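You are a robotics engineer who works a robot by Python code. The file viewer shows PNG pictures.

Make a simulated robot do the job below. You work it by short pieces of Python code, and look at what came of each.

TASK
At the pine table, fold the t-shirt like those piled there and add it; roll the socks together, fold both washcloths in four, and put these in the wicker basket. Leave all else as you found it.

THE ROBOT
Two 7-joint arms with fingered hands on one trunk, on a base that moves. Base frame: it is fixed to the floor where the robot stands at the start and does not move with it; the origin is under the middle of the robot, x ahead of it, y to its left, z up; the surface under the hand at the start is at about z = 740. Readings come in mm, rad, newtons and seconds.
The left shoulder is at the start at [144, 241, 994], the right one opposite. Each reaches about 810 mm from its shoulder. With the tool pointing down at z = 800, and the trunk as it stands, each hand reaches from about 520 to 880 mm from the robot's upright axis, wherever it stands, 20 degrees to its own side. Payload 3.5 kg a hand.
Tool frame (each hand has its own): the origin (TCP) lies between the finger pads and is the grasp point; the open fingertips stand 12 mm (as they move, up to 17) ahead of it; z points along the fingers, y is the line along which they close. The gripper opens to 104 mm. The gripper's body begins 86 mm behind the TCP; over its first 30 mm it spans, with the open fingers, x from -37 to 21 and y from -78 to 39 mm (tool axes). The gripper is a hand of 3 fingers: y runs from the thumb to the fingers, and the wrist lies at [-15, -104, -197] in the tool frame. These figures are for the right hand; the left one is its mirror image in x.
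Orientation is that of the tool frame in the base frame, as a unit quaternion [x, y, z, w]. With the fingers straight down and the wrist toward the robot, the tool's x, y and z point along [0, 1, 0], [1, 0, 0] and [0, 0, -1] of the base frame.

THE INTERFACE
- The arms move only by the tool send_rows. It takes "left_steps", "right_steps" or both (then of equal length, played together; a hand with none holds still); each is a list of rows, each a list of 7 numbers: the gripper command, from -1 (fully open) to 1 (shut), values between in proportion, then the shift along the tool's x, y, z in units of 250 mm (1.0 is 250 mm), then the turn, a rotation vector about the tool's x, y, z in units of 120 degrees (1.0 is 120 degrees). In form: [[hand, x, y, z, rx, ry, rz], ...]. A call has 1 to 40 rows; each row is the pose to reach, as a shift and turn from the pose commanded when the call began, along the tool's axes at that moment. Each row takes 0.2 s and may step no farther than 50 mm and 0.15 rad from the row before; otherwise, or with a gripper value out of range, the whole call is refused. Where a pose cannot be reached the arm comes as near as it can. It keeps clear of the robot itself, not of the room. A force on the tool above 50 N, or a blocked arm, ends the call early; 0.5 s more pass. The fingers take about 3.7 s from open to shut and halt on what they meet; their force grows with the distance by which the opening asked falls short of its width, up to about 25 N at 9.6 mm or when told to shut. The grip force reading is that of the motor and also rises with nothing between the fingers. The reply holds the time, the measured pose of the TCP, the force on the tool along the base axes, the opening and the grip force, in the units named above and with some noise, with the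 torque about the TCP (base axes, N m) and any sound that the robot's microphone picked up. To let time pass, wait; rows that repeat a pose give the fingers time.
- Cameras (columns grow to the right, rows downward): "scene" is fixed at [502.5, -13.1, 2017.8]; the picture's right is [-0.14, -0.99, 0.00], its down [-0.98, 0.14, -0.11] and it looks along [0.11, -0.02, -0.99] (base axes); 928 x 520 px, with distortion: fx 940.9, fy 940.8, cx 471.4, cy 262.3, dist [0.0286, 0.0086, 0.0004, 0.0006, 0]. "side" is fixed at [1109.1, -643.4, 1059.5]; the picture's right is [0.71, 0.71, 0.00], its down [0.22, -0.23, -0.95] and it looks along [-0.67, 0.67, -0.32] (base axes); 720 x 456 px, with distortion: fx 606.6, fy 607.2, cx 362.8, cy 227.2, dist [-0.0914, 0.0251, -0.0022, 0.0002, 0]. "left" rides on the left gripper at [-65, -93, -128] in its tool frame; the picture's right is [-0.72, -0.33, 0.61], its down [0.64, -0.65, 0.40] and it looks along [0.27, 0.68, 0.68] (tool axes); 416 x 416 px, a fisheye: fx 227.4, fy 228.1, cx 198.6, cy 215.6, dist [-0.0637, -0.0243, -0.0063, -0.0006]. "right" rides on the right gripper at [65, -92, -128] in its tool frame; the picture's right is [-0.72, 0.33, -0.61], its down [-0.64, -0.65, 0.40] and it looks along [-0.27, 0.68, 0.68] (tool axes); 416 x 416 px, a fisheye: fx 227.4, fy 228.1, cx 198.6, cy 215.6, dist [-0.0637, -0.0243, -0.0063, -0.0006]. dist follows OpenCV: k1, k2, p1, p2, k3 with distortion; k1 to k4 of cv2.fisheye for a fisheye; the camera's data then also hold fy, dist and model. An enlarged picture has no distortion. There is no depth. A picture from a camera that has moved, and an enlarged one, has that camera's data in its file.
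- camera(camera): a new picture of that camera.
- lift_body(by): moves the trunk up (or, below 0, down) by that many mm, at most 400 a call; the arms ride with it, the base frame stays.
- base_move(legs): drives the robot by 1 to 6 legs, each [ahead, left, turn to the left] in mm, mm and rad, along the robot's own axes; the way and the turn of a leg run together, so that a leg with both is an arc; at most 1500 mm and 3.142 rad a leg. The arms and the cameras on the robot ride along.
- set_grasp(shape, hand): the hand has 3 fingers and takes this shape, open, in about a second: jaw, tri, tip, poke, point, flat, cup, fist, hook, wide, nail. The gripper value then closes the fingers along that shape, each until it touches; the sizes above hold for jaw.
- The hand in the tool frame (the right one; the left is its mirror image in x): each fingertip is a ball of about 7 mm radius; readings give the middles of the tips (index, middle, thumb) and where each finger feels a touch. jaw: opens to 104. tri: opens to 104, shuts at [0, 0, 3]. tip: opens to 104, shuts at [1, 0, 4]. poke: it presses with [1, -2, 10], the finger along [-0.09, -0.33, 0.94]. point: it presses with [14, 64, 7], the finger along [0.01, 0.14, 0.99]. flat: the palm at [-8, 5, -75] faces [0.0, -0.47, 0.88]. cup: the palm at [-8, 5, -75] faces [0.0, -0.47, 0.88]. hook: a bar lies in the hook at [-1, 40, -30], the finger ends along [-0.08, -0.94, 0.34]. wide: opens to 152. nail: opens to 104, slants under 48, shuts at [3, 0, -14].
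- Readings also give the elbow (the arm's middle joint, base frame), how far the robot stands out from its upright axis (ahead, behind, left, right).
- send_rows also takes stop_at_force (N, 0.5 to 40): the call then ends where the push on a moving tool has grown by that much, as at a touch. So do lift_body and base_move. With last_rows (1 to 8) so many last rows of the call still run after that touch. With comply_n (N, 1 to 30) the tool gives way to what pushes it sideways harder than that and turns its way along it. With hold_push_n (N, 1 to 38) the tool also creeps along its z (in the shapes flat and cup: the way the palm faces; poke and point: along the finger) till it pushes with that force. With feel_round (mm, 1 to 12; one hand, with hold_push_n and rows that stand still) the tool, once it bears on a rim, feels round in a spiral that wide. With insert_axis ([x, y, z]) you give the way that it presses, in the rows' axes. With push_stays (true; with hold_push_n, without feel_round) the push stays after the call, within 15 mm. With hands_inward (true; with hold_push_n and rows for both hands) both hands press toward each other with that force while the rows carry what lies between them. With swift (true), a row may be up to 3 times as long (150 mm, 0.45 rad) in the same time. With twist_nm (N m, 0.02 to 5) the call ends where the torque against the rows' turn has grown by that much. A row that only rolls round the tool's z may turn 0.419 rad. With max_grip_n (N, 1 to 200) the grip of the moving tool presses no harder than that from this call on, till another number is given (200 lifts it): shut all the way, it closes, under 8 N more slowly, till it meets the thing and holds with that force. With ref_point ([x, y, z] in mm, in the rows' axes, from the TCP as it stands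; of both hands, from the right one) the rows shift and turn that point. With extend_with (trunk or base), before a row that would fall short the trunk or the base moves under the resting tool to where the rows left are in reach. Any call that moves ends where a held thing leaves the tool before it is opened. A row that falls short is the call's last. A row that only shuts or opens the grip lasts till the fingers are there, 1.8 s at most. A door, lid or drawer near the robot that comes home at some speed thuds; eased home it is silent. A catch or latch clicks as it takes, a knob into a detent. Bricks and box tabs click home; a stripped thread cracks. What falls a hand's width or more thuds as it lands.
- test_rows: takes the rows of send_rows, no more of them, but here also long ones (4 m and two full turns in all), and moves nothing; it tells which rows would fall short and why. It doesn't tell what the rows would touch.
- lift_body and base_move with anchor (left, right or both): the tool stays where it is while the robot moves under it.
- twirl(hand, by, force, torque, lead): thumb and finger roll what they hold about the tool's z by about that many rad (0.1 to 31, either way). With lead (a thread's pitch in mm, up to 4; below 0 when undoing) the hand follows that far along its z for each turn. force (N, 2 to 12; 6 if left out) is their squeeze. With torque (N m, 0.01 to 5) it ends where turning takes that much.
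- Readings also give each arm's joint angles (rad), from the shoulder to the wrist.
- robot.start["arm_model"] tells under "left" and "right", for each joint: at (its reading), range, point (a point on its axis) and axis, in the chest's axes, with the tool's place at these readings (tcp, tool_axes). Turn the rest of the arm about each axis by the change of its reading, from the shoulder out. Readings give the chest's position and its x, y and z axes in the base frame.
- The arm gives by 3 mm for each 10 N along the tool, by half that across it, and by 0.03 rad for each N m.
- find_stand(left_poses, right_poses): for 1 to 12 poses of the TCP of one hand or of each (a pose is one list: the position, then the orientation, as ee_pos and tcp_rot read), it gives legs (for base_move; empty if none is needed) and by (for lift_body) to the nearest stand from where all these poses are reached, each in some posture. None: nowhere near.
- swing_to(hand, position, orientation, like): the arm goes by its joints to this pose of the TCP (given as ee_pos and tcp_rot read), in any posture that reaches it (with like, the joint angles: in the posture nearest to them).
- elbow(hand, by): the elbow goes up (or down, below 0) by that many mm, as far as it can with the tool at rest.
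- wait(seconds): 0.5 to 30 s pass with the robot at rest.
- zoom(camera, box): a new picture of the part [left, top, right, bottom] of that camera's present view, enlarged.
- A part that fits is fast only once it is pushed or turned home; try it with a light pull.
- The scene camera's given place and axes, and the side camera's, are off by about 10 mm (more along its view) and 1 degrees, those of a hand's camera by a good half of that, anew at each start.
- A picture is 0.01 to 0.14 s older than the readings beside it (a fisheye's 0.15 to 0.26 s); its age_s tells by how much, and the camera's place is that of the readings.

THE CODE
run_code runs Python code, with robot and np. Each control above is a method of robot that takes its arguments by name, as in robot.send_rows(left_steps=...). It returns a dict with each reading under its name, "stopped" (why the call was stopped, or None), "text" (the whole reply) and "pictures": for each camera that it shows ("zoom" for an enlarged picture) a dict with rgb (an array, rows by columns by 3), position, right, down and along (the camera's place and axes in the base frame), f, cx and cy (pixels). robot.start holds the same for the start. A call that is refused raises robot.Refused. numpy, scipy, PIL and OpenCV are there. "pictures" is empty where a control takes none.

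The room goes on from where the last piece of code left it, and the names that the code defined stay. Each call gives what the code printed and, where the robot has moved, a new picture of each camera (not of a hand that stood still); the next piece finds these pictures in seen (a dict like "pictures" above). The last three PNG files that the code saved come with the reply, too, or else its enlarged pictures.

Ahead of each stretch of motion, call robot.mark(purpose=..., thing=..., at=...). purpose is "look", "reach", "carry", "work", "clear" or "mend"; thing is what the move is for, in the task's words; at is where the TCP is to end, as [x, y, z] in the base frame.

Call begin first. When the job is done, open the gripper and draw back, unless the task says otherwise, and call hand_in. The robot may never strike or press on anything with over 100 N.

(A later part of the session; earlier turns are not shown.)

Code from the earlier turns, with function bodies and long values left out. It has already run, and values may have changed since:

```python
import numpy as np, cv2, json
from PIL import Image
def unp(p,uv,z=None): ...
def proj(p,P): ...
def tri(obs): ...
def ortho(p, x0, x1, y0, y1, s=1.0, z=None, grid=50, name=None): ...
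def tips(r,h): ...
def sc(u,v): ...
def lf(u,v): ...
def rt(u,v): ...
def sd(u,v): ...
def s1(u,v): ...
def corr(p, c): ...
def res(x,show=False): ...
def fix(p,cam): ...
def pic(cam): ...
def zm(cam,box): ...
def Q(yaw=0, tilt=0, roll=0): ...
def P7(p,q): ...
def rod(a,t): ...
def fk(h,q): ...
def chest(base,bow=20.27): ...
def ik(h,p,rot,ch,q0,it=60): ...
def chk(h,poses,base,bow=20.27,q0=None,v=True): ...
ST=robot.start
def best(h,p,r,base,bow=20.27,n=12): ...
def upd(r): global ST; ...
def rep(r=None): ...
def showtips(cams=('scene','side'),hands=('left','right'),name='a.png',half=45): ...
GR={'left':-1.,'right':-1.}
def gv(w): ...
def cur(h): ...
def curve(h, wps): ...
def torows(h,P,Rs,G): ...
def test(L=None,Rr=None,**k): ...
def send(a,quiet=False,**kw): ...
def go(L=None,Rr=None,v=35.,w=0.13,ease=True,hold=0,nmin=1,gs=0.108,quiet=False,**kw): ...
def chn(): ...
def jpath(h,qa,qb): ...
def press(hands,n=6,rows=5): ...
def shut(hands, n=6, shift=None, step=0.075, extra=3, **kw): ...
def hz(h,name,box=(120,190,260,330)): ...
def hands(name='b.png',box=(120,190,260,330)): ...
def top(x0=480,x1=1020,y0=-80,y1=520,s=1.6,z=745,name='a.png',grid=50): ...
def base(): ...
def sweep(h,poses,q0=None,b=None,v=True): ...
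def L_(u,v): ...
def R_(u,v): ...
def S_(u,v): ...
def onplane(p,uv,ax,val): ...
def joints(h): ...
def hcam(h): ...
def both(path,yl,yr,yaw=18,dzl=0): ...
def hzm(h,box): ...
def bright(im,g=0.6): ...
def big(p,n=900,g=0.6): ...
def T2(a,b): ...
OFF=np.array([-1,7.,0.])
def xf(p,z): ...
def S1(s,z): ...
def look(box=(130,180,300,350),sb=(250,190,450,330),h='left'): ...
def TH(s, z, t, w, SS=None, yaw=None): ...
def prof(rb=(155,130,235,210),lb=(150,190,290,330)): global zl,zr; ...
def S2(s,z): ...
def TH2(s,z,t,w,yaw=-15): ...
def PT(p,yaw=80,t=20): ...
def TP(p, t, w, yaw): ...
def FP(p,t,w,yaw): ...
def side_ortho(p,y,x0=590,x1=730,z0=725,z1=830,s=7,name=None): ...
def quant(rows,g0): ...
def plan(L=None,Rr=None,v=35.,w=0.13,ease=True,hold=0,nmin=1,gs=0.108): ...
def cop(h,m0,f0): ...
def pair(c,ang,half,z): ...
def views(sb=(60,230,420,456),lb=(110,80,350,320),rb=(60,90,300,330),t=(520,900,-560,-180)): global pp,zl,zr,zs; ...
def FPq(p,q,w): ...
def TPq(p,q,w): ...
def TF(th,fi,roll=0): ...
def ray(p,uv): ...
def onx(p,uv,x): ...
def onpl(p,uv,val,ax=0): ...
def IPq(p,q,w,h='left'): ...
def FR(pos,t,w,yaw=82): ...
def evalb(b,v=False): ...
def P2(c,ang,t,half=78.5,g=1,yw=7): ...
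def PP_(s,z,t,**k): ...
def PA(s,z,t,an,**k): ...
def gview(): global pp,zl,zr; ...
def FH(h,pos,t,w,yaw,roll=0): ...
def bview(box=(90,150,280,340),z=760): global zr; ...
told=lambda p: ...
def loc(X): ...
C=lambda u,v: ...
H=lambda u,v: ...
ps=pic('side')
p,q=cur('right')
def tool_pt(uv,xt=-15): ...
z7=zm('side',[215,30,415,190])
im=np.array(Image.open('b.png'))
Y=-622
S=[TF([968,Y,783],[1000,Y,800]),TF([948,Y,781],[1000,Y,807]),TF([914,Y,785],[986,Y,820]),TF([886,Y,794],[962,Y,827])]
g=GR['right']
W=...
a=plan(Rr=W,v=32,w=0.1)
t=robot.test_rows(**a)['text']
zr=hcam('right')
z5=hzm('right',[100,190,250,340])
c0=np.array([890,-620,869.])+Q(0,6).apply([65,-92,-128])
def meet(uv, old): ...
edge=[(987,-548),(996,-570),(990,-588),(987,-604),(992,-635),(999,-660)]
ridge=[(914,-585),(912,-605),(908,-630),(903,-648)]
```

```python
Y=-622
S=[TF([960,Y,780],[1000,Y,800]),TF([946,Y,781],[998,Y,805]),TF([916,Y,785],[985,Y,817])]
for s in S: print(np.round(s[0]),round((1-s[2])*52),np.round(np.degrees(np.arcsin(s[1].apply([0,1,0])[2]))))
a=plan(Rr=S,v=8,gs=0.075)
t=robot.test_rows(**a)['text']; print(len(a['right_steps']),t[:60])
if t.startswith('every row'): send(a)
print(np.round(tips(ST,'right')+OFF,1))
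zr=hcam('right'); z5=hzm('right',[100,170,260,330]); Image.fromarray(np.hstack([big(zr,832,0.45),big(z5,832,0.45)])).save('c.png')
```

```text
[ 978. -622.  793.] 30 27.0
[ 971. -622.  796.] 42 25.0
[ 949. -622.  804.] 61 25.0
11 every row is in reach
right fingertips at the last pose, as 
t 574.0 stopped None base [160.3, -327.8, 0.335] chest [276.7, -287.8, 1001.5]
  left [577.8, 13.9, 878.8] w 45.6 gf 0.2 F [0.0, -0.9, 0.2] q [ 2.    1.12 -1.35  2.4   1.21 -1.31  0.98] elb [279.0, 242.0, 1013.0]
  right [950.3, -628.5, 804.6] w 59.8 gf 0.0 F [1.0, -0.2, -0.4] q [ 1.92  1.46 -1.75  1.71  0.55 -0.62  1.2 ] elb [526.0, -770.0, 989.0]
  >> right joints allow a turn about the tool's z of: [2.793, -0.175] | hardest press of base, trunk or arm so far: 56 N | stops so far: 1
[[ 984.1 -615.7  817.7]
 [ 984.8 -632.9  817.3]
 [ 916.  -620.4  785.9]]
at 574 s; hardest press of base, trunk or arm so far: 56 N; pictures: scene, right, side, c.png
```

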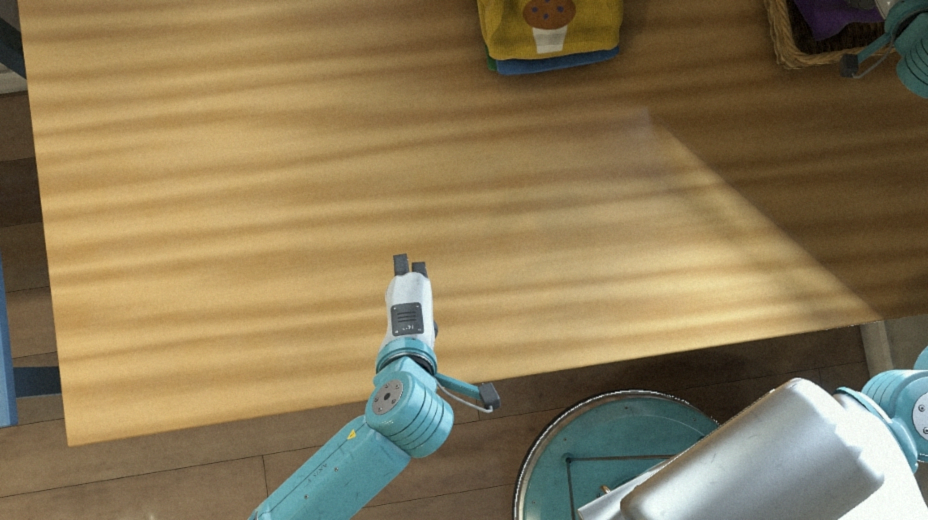

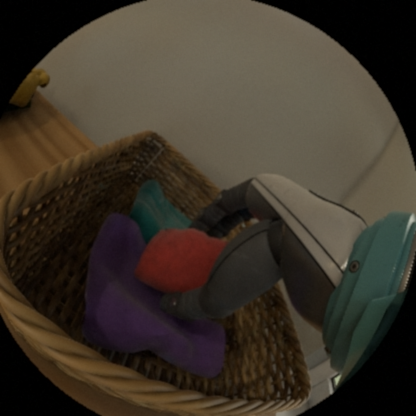

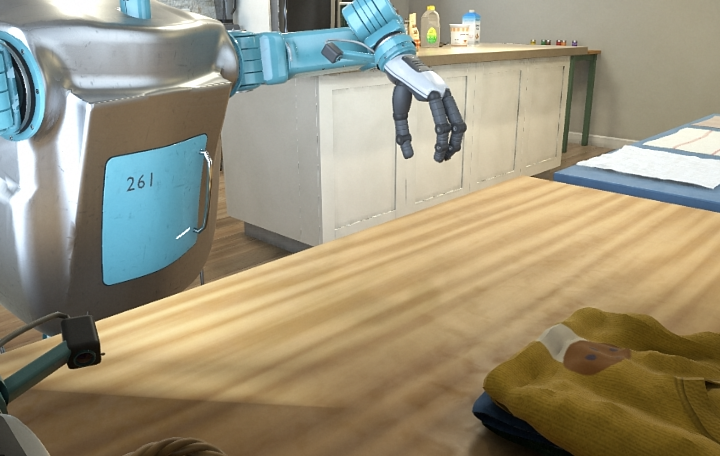

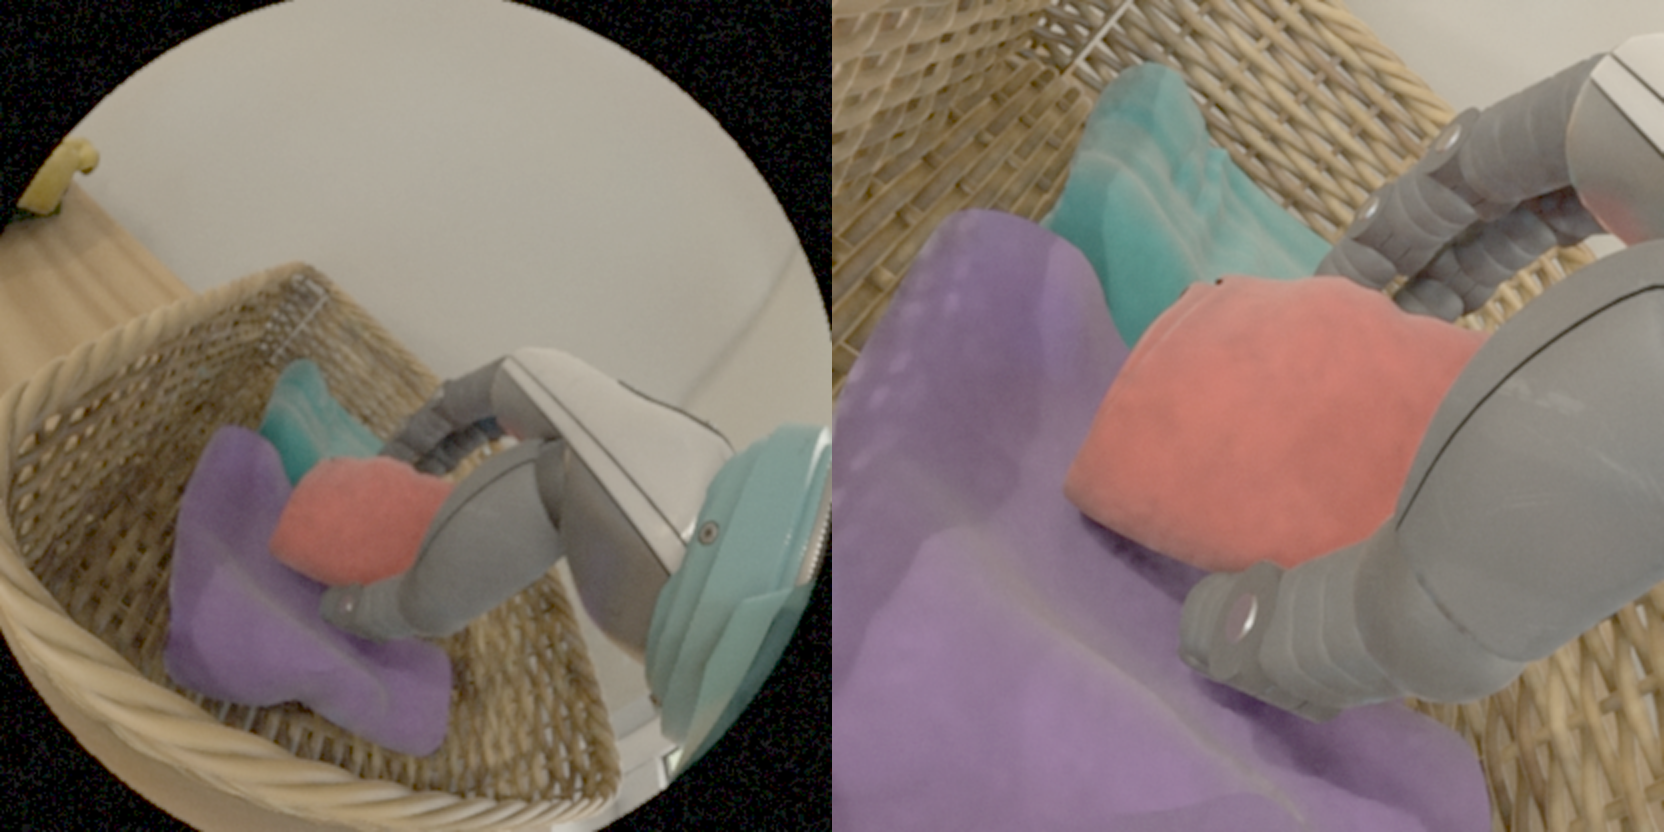

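```python
S=[TF([902,Y,785],[978,Y,823]),TF([888,Y,787],[967,Y,829]),(np.array([922,-620,845.]),Q(0,20),gv(76)),(np.array([925,-605,900.]),Q(2,10),gv(76))]
for s in S: print(np.round(s[0]),round((1-s[2])*52),np.round(np.degrees(np.arcsin(s[1].apply([0,1,0])[2]))))
robot.mark(purpose='clear',thing='rolled socks',at=told([925,-605,900]))
a=plan(Rr=S,v=14,gs=0.085)
t=robot.test_rows(**a)['text']; print(len(a['right_steps']),t[:60])
if t.startswith('every row'): send(a)
zr=hcam('right'); z5=hzm('right',[70,190,240,360]); Image.fromarray(np.hstack([big(zr,832,0.45),big(z5,832,0.45)])).save('c.png')
pp=zm('scene',[750,0,928,100]); Image.fromarray(bright(pp['rgb'],0.45)).save('b.png')
ortho(z5,830,1150,-740,-500,3,772,20,'a.png'); Image.fromarray(bright(np.array(Image.open('a.png')),0.45)).save('a.png')
```

```text
[ 938. -622.  807.] 70 27.0
[ 926. -622.  811.] 74 28.0
[ 922. -620.  845.] 76 20.0
[ 925. -605.  900.] 76 10.0
12 every row is in reach
right fingertips at the last pose, as 
t 576.7 stopped None base [160.3, -327.8, 0.335] chest [277.0, -287.6, 1000.8]
  left [577.8, 13.9, 878.8] w 45.6 gf 0.1 F [0.5, -0.8, 0.3] q [ 2.    1.12 -1.35  2.4   1.21 -1.31  0.98] elb [279.0, 242.0, 1013.0]
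  right [925.8, -611.8, 899.5] w 76.2 gf 0.0 F [-0.2, -0.3, -0.8] q [ 2.21  1.37 -1.64  1.61  1.2  -1.08  0.61] elb [547.0, -756.0, 1017.0]
  >> right joints allow a turn about the tool's z of: [2.094, -1.396] | hardest press of base, trunk or arm so far: 56 N | stops so far: 1
at 577 s; hardest press of base, trunk or arm so far: 56 N; pictures: scene, right, side, c.png, b.png, a.png
```

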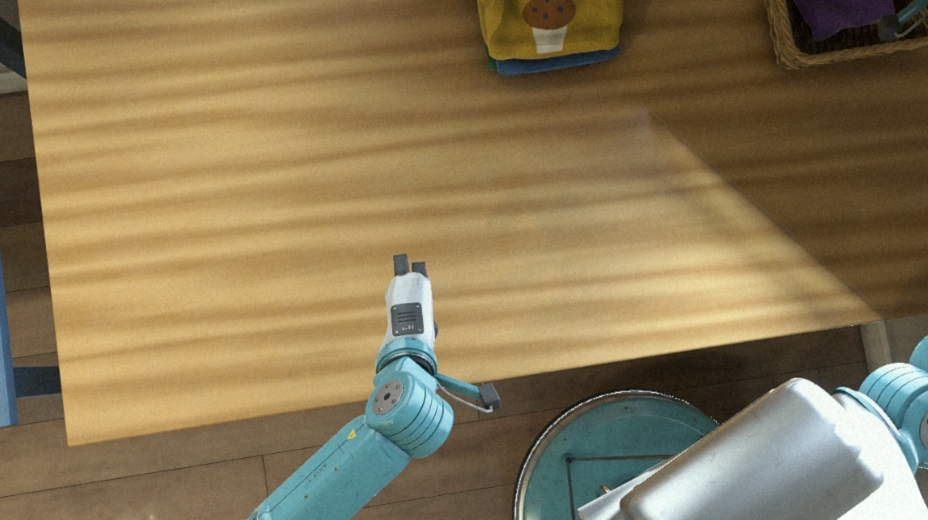

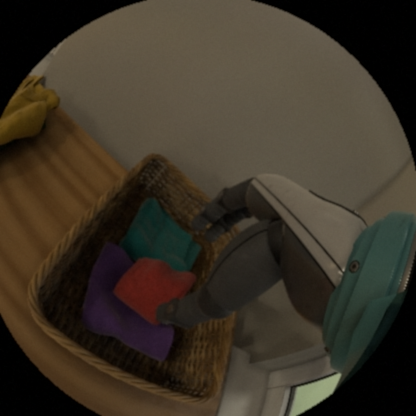

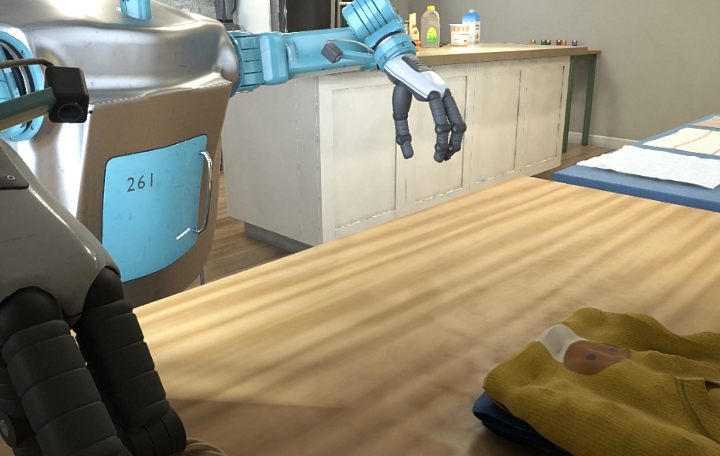

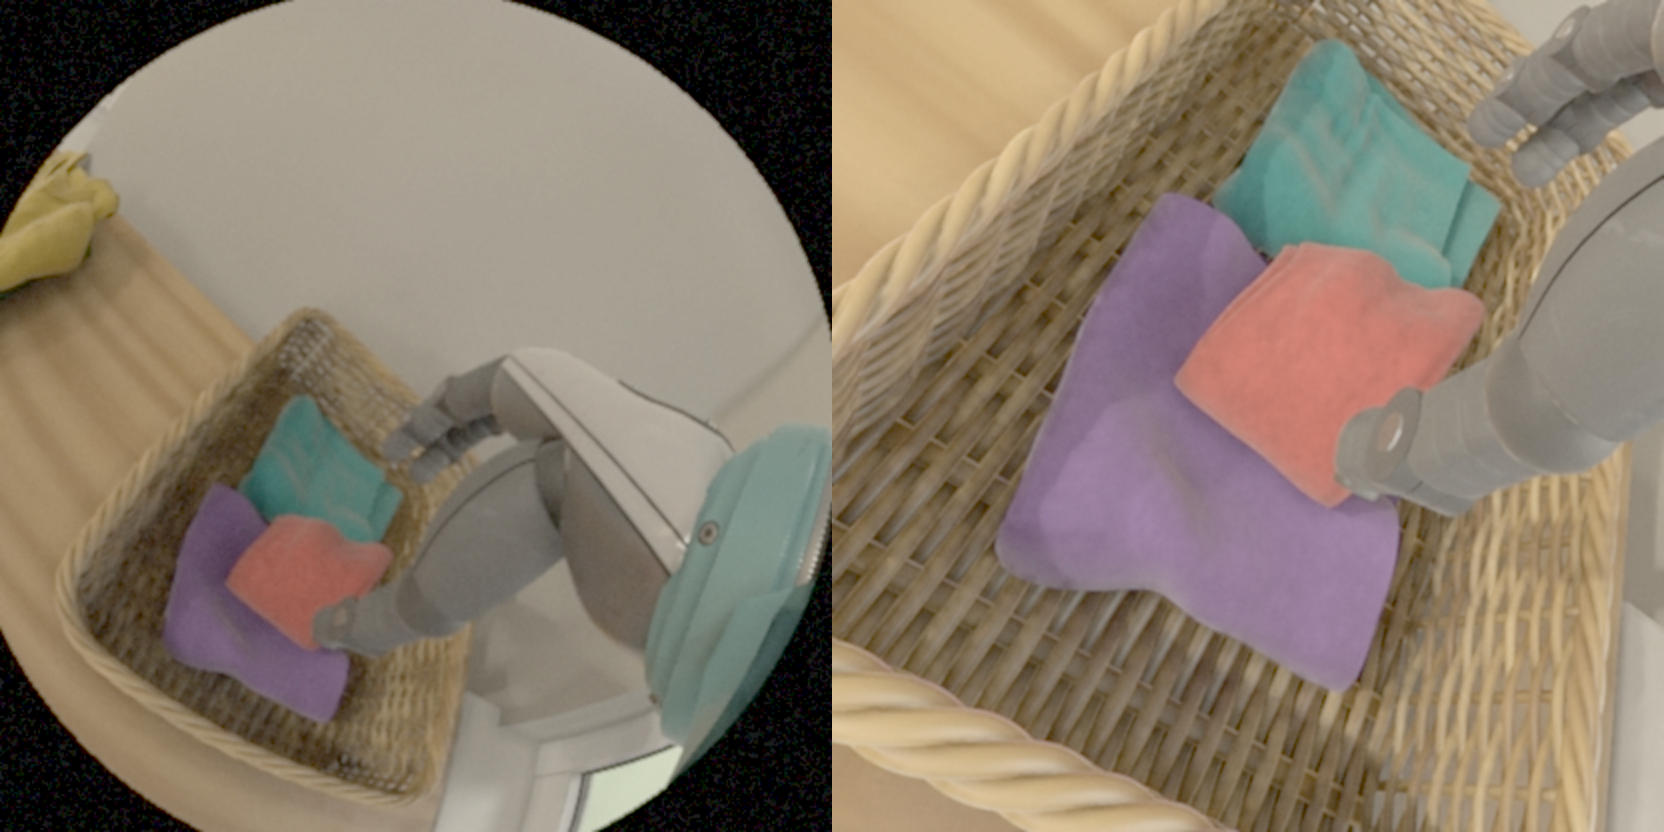

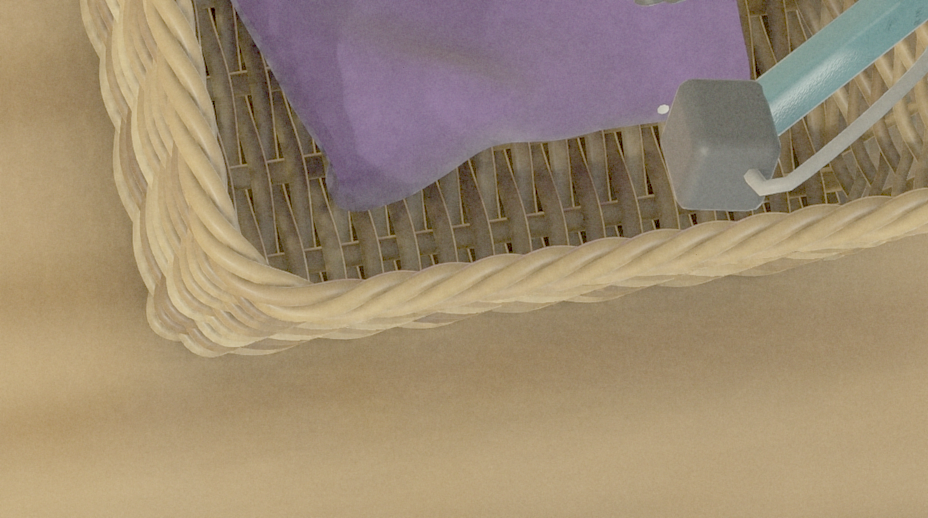

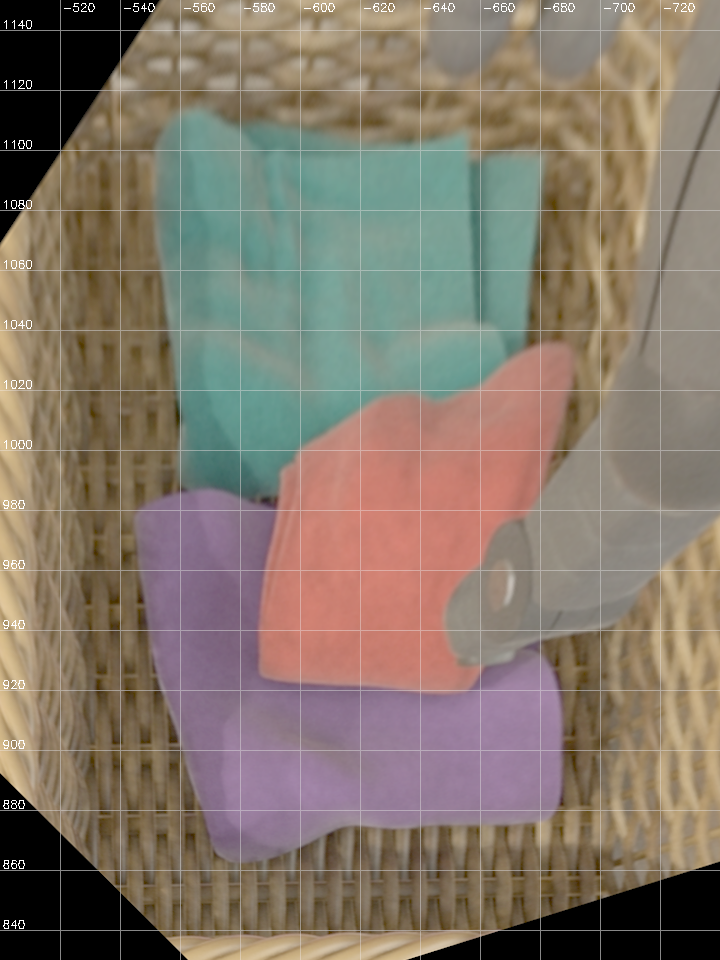

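```python
z5=hzm('right',[103,250,173,320]); Image.fromarray(big(z5,900,0.45)).save('a.png')
zl=hzm('left',[250,20,350,120]); Image.fromarray(big(zl,900,0.55)).save('b.png')
zs=zm('side',[460,280,720,456]); Image.fromarray(cv2.resize(bright(zs['rgb'],0.55),None,fx=1.6,fy=1.6,interpolation=cv2.INTER_CUBIC)).save('c.png')
for tcp,yaw,t in [((780,-440,920),-40,5),((820,-460,920),-40,5),((800,-480,930),-35,0)]:
    q=Q(yaw,t); cam=np.array(tcp)+q.apply([65,-92,-128]); d=np.array([945,-590,785.])-cam; dt=q.inv().apply(d); dt/=np.linalg.norm(dt)
    x,y,z=dt@[-0.72,0.33,-0.61],dt@[-0.64,-0.65,0.40],dt@[-0.27,0.68,0.68]; th=np.arctan2(np.hypot(x,y),z); k=227*th/np.hypot(x,y)
    print(tcp,yaw,'cam',np.round(cam),'px',np.round([198+k*x,215+k*y]),'z at rim',round(772+(82/(cam[1]+590))*(cam[2]-772)))
    sweep('right',[(np.array(tcp,float),q)])
```

```text
(780, -440, 920) -40 cam [ 743. -324. 1039.] px [188. 195.] z at rim 854
  right [ 780. -440.  920.] [] err 0 margin 0.11 j6 elbow [ 613. -646. 1108.] q [ 2.53  0.88 -1.9   2.05  1.33 -1.9   2.03]
(820, -460, 920) -40 cam [ 783. -344. 1039.] px [184. 213.] z at rim 861
  right [ 820. -460.  920.] [] err 0 margin 0.14 j6 elbow [ 616. -654. 1090.] q [ 2.45  0.92 -1.85  1.92  1.22 -1.87  1.87]
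(800, -480, 930) -35 cam [ 762. -374. 1058.] px [184. 202.] z at rim 881
  right [ 800. -480.  930.] [] err 0 margin 0.13 j6 elbow [ 598. -686. 1075.] q [ 2.43  1.05 -1.74  1.98  1.27 -1.88  1.73]
at 577 s; hardest press of base, trunk or arm so far: 56 N; pictures: a.png, b.png, c.png
```

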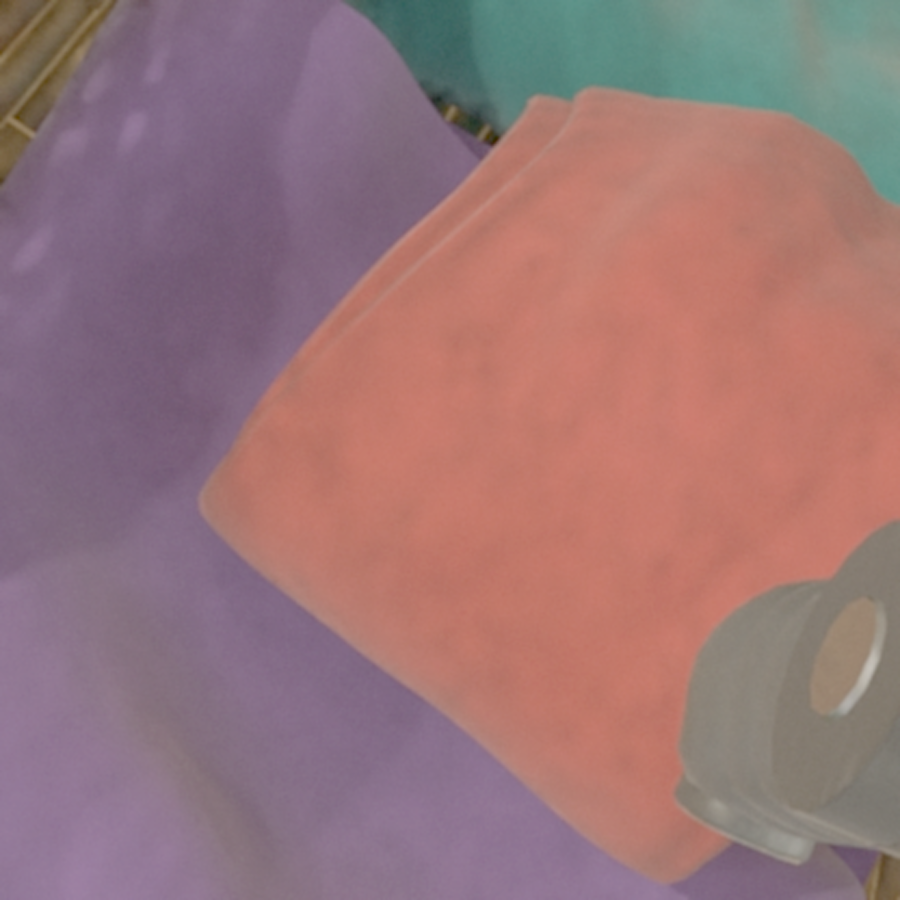

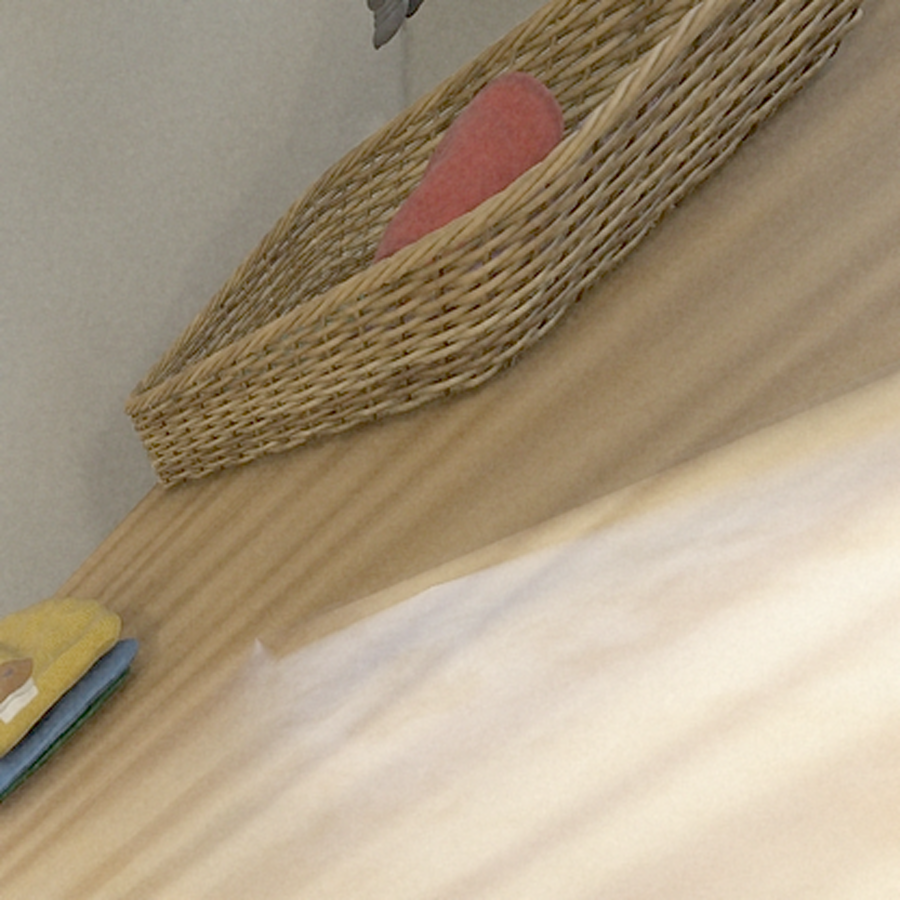

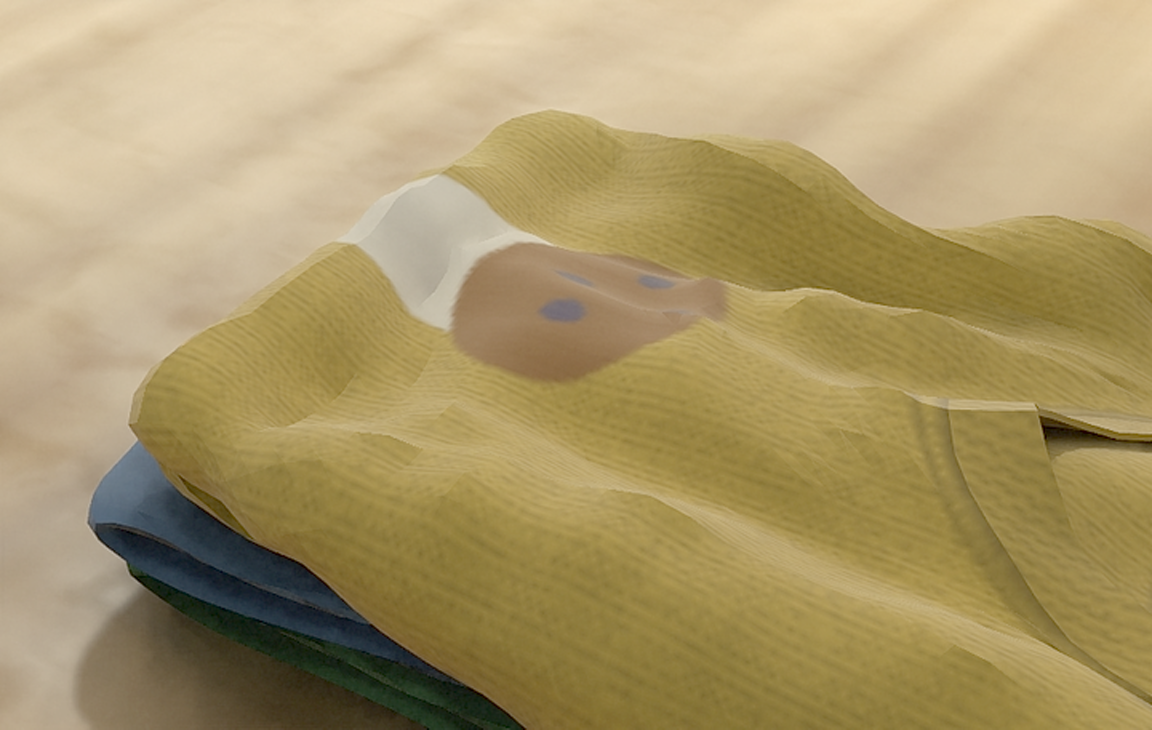

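```python
W=[([870,-540,912],Q(-14,8),gv(90)),([790,-440,895],Q(-36,4),-1)]
sweep('right',[(np.array(w[0],float),w[1]) for w in W])
a=plan(Rr=W,v=30,w=0.11)
t=robot.test_rows(**a)['text']; print(len(a['right_steps']),t[:200])
robot.mark(purpose='clear',thing='wicker basket',at=told([790,-440,895]))
if t.startswith('every row'): send(a)
zr=hcam('right'); c_=proj(zr,np.array([[950,-605,790.]]))[0]; print(c_)
z5=hzm('right',[c_[0]-35,c_[1]-35,c_[0]+35,c_[1]+35]); Image.fromarray(big(z5,900,0.45)).save('a.png')
z6=hzm('right',[c_[0]-70,c_[1]-70,c_[0]+70,c_[1]+70]); Image.fromarray(np.hstack([big(zr,832,0.5),big(z6,832,0.45)])).save('c.png')
```

```text
right [ 870. -540.  912.] [] err 0 margin 0.47 j6 elbow [ 569. -731. 1014.] q [ 2.05  1.28 -1.38  1.91  0.98 -1.54  1.14]
  right [ 790. -440.  895.] [] err 0 margin 0.15 j6 elbow [ 617. -654. 1084.] q [ 2.42  0.92 -1.85  2.06  1.23 -1.85  1.96]
9 every row is in reach
right fingertips at the last pose, as now bent (base frame): [[832.0, -468.0, 894.0], [821.0, -483.0, 894.0], [754.0, -421.0, 889.0]]
t 579.0 stopped None base [160.3, -327.8, 0.335] chest [276.5, -287.9, 1001.8]
  left [577.9, 13.8, 878.7] w 45.6 gf 0.1 F [0.4, -0.9, 0.2] q [ 2.    1.12 -1.36  2.4   1.2  -1.3   0.98] elb [279.0, 242.0, 1013.0]
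  right [791.4, -448.0, 894.5] w 97.6 gf 0.2 F [0.5, 0.1, 0.0] q [ 2.3   0.94 -1.72  2.06  1.18 -1.92  1.94] elb [624.0, -662.0, 1066.0]
  >> right joints allow a turn about the tool's z of: [1.571, -4.363] | hardest press of base, trunk or arm so far: 56 N | stops so far: 1
[207.602 199.17 ]
at 582 s; hardest press of base, trunk or arm so far: 56 N; pictures: scene, right, side, a.png, c.png
```

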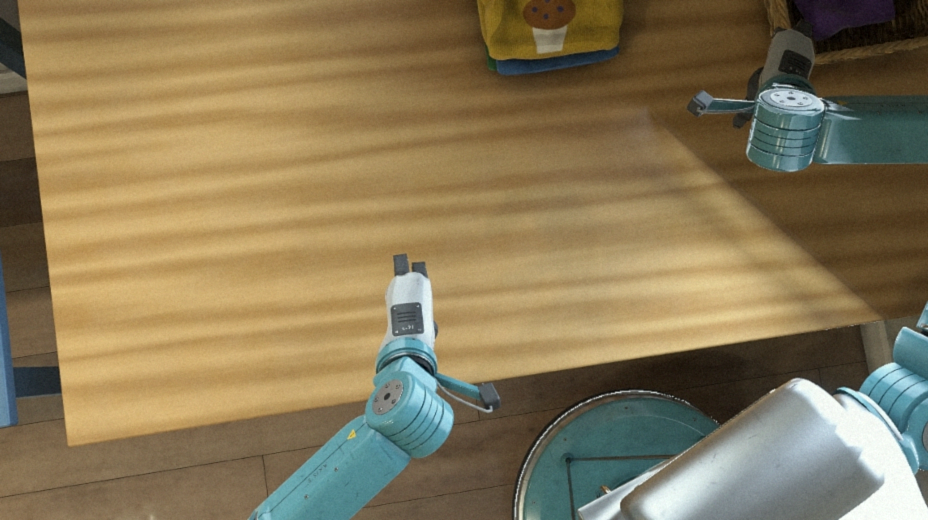

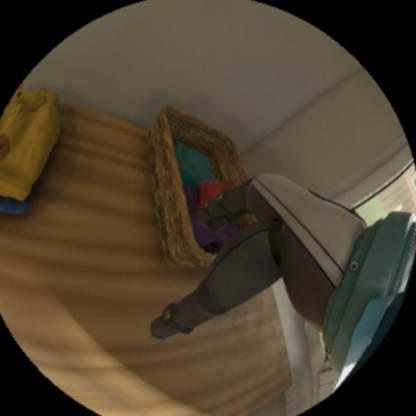

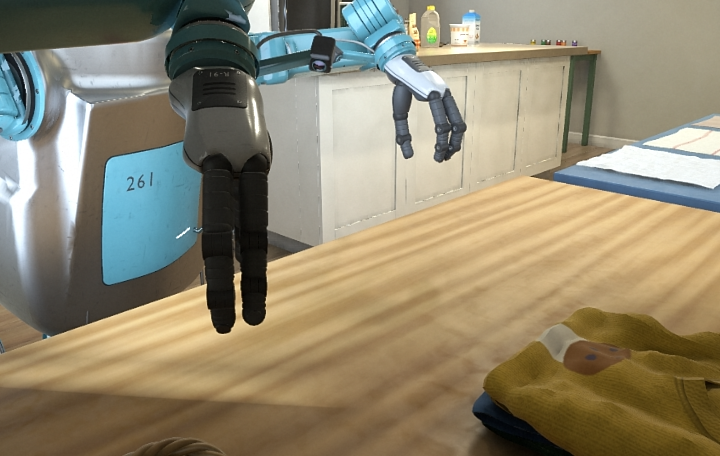

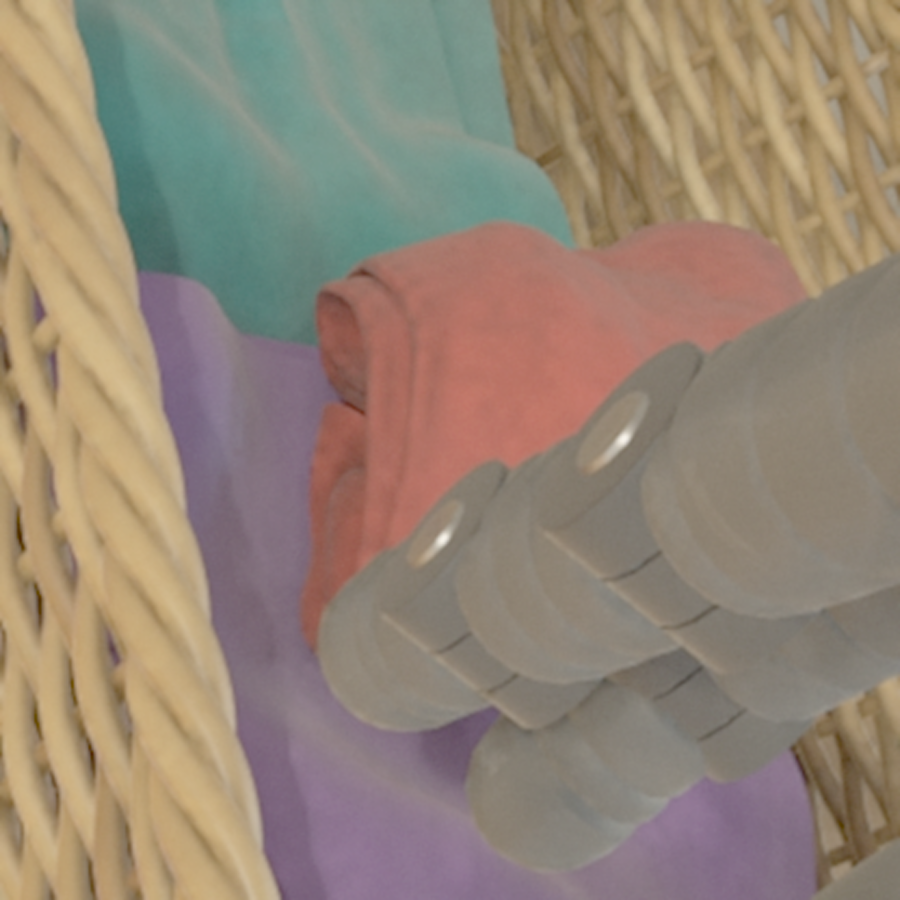

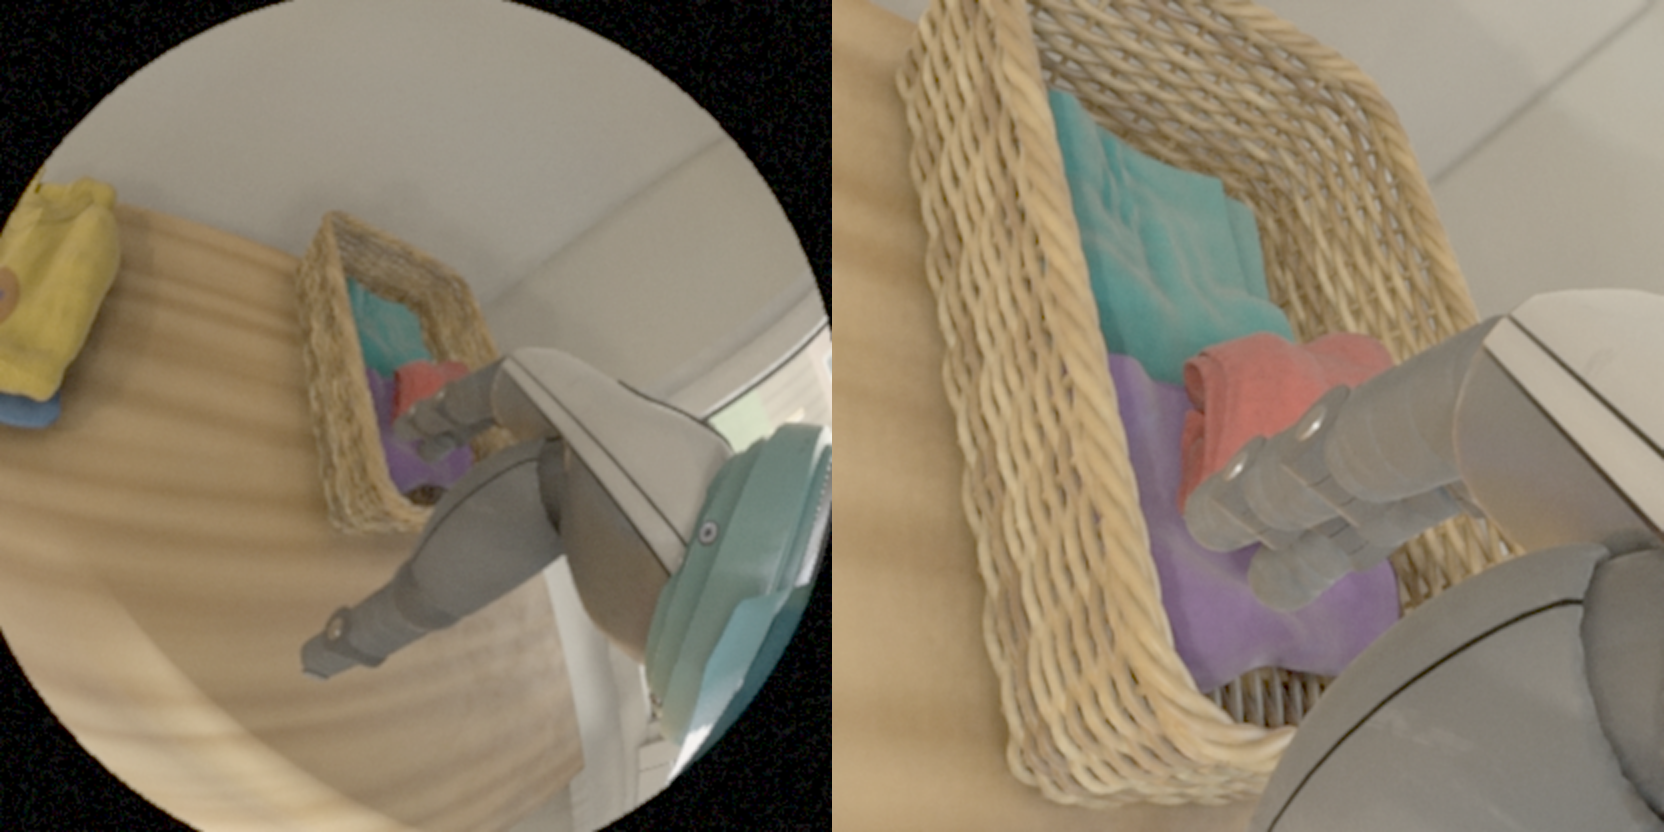

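```python
W=[([715,-385,900],Q(-10,0),-1)]
sweep('right',[(np.array(w[0],float),w[1]) for w in W])
a=plan(Rr=W,v=30,w=0.11)
t=robot.test_rows(**a)['text']; print(len(a['right_steps']),t[:200])
robot.mark(purpose='clear',thing='wicker basket',at=told([715,-385,900]))
if t.startswith('every row'): send(a)
zr=hcam('right'); c_=proj(zr,np.array([[1000,-205,790.]]))[0]; print(c_)
z5=hzm('right',[max(0,c_[0]-60),max(0,c_[1]-60),c_[0]+60,c_[1]+60]); Image.fromarray(np.hstack([big(zr,832,0.55),big(z5,832,0.55)])).save('c.png')
zl=hcam('left'); c_=proj(zl,np.array([[1000,-205,790.]]))[0]
z6=hzm('left',[c_[0]-55,c_[1]-55,c_[0]+55,c_[1]+55]); Image.fromarray(big(z6,900,0.6)).save('b.png')
ortho(z5,840,1200,-380,-40,2.6,795,20,'a.png'); Image.fromarray(bright(np.array(Image.open('a.png')),0.55)).save('a.png')
```

```text
right [ 715. -385.  900.] [] err 0 margin 0.20 j4 elbow [ 614. -661. 1082.] q [ 2.39  0.95 -1.68  2.32  1.33 -1.75  1.79]
6 every row is in reach
right fingertips at the last pose, as now bent (base frame): [[775.0, -396.0, 898.0], [772.0, -413.0, 896.0], [656.0, -381.0, 899.0]]
t 585.5 stopped None base [160.3, -327.8, 0.335] chest [276.3, -287.9, 1002.3]
  left [577.8, 13.8, 878.8] w 45.6 gf 0.0 F [0.3, -0.1, 0.1] q [ 2.    1.12 -1.36  2.4   1.2  -1.3   0.98] elb [279.0, 242.0, 1013.0]
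  right [715.4, -392.1, 900.5] w 97.6 gf 0.0 F [0.3, 0.1, -0.7] q [ 2.39  0.96 -1.68  2.32  1.32 -1.75  1.79] elb [614.0, -669.0, 1082.0]
  >> right joints allow a turn about the tool's z of: [1.745, -4.363] | hardest press of base, trunk or arm so far: 56 N | stops so far: 1
[116.011  99.448]
at 589 s; hardest press of base, trunk or arm so far: 56 N; pictures: scene, right, side, c.png, b.png, a.png
```

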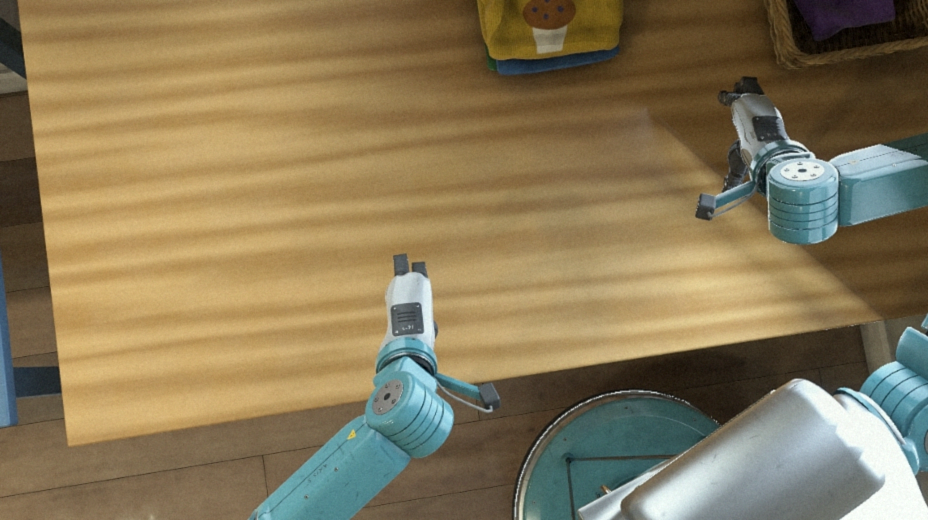

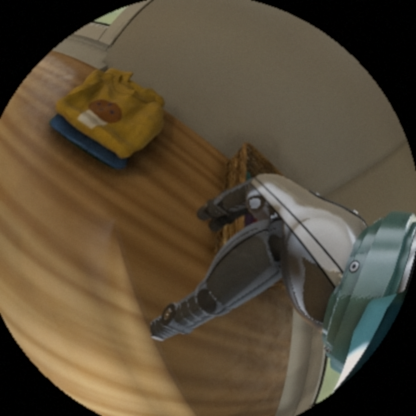

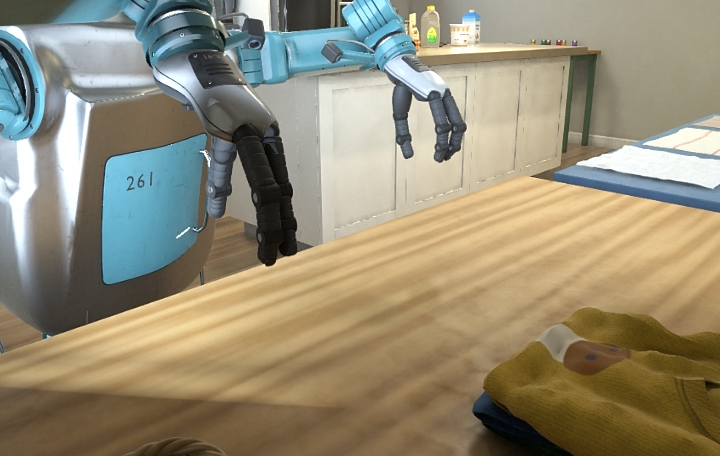

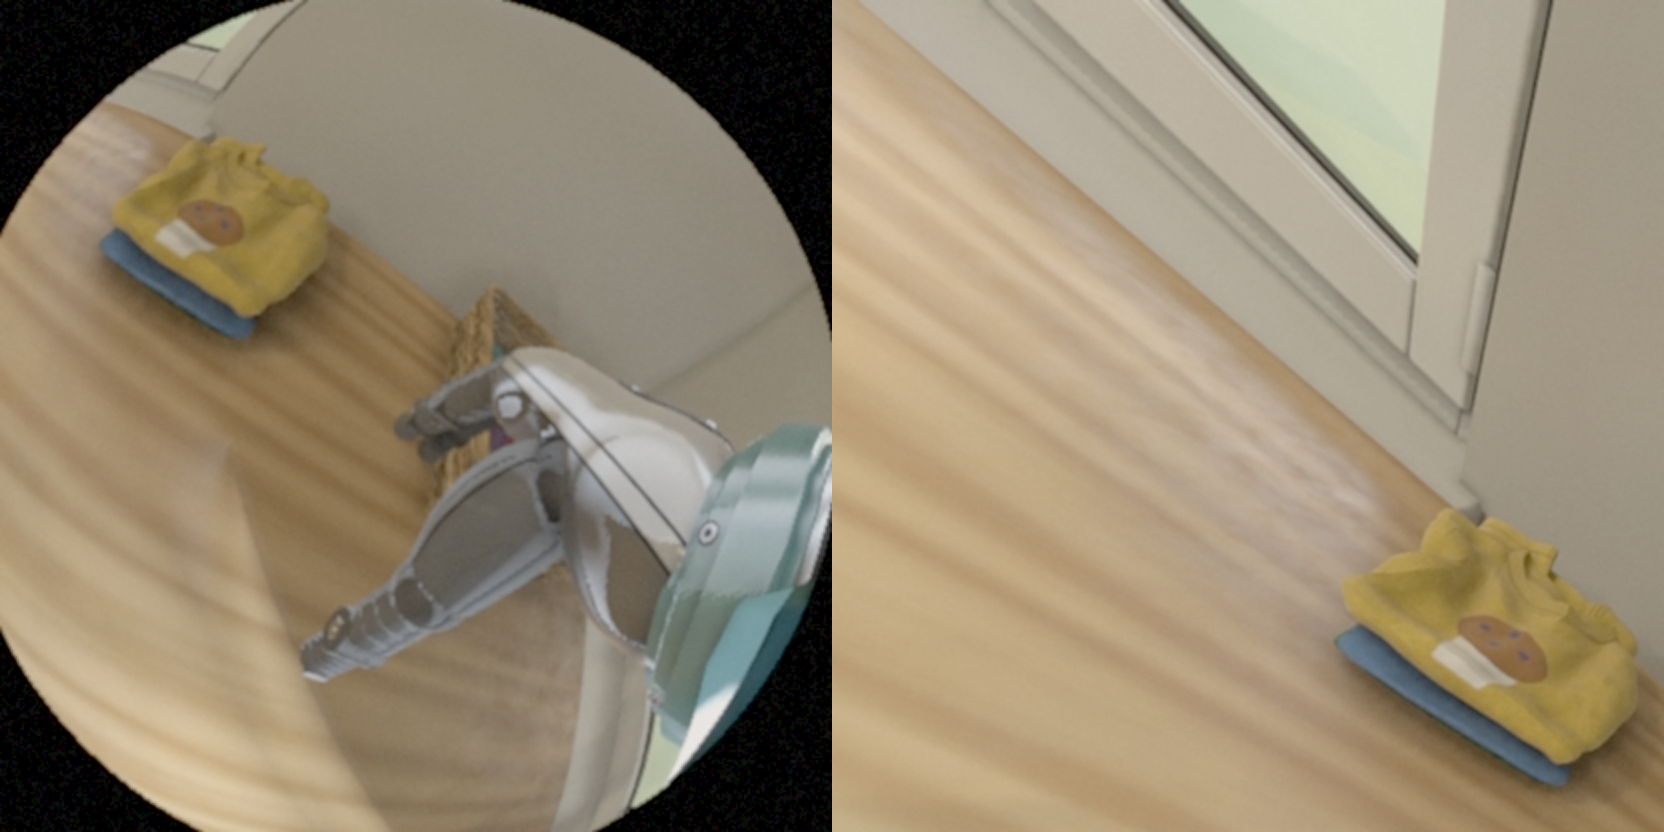

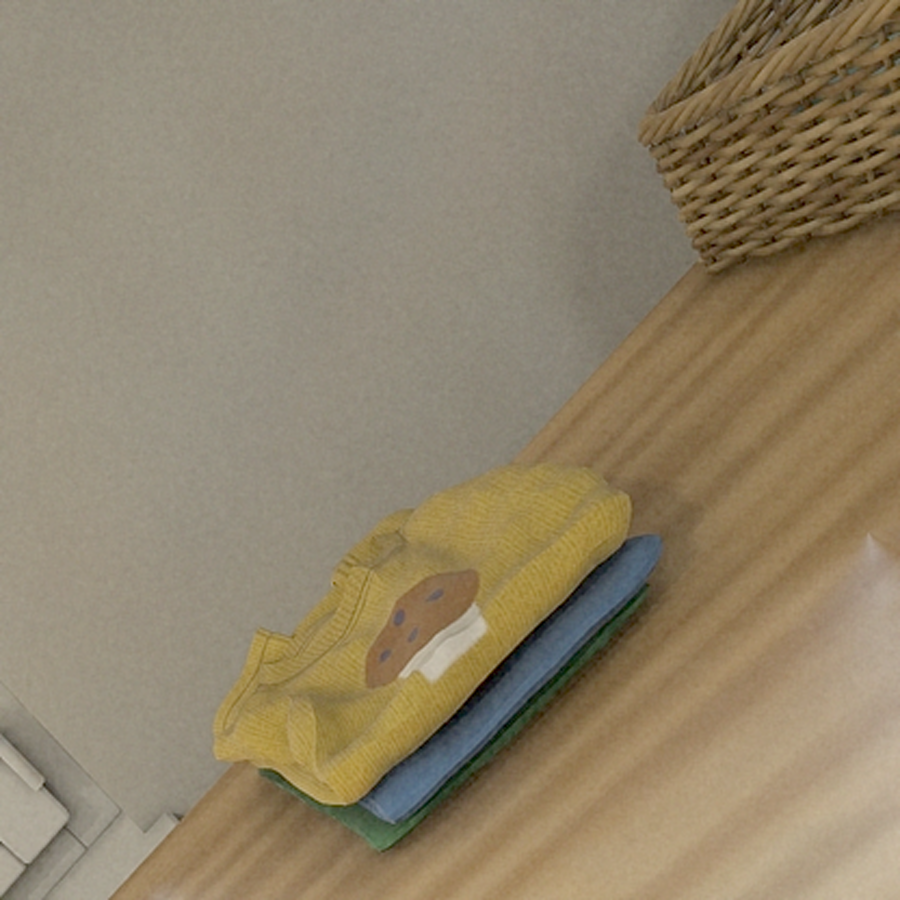

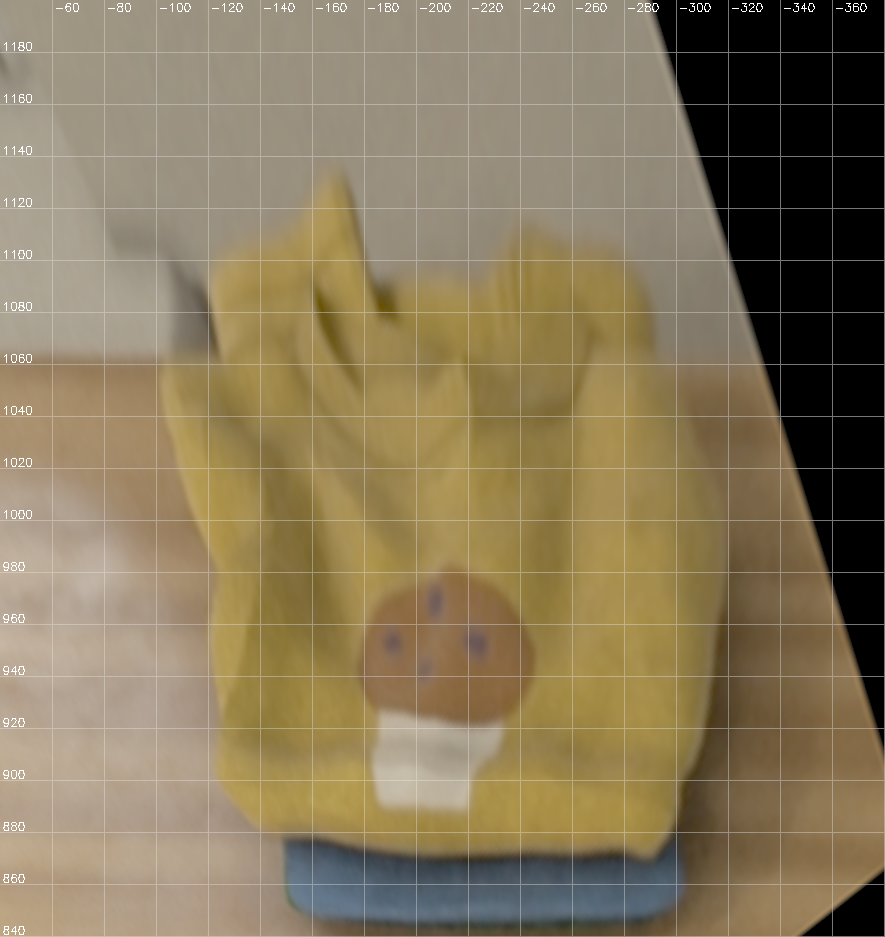

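Request:
hand_in()

```text
Handed in.
```

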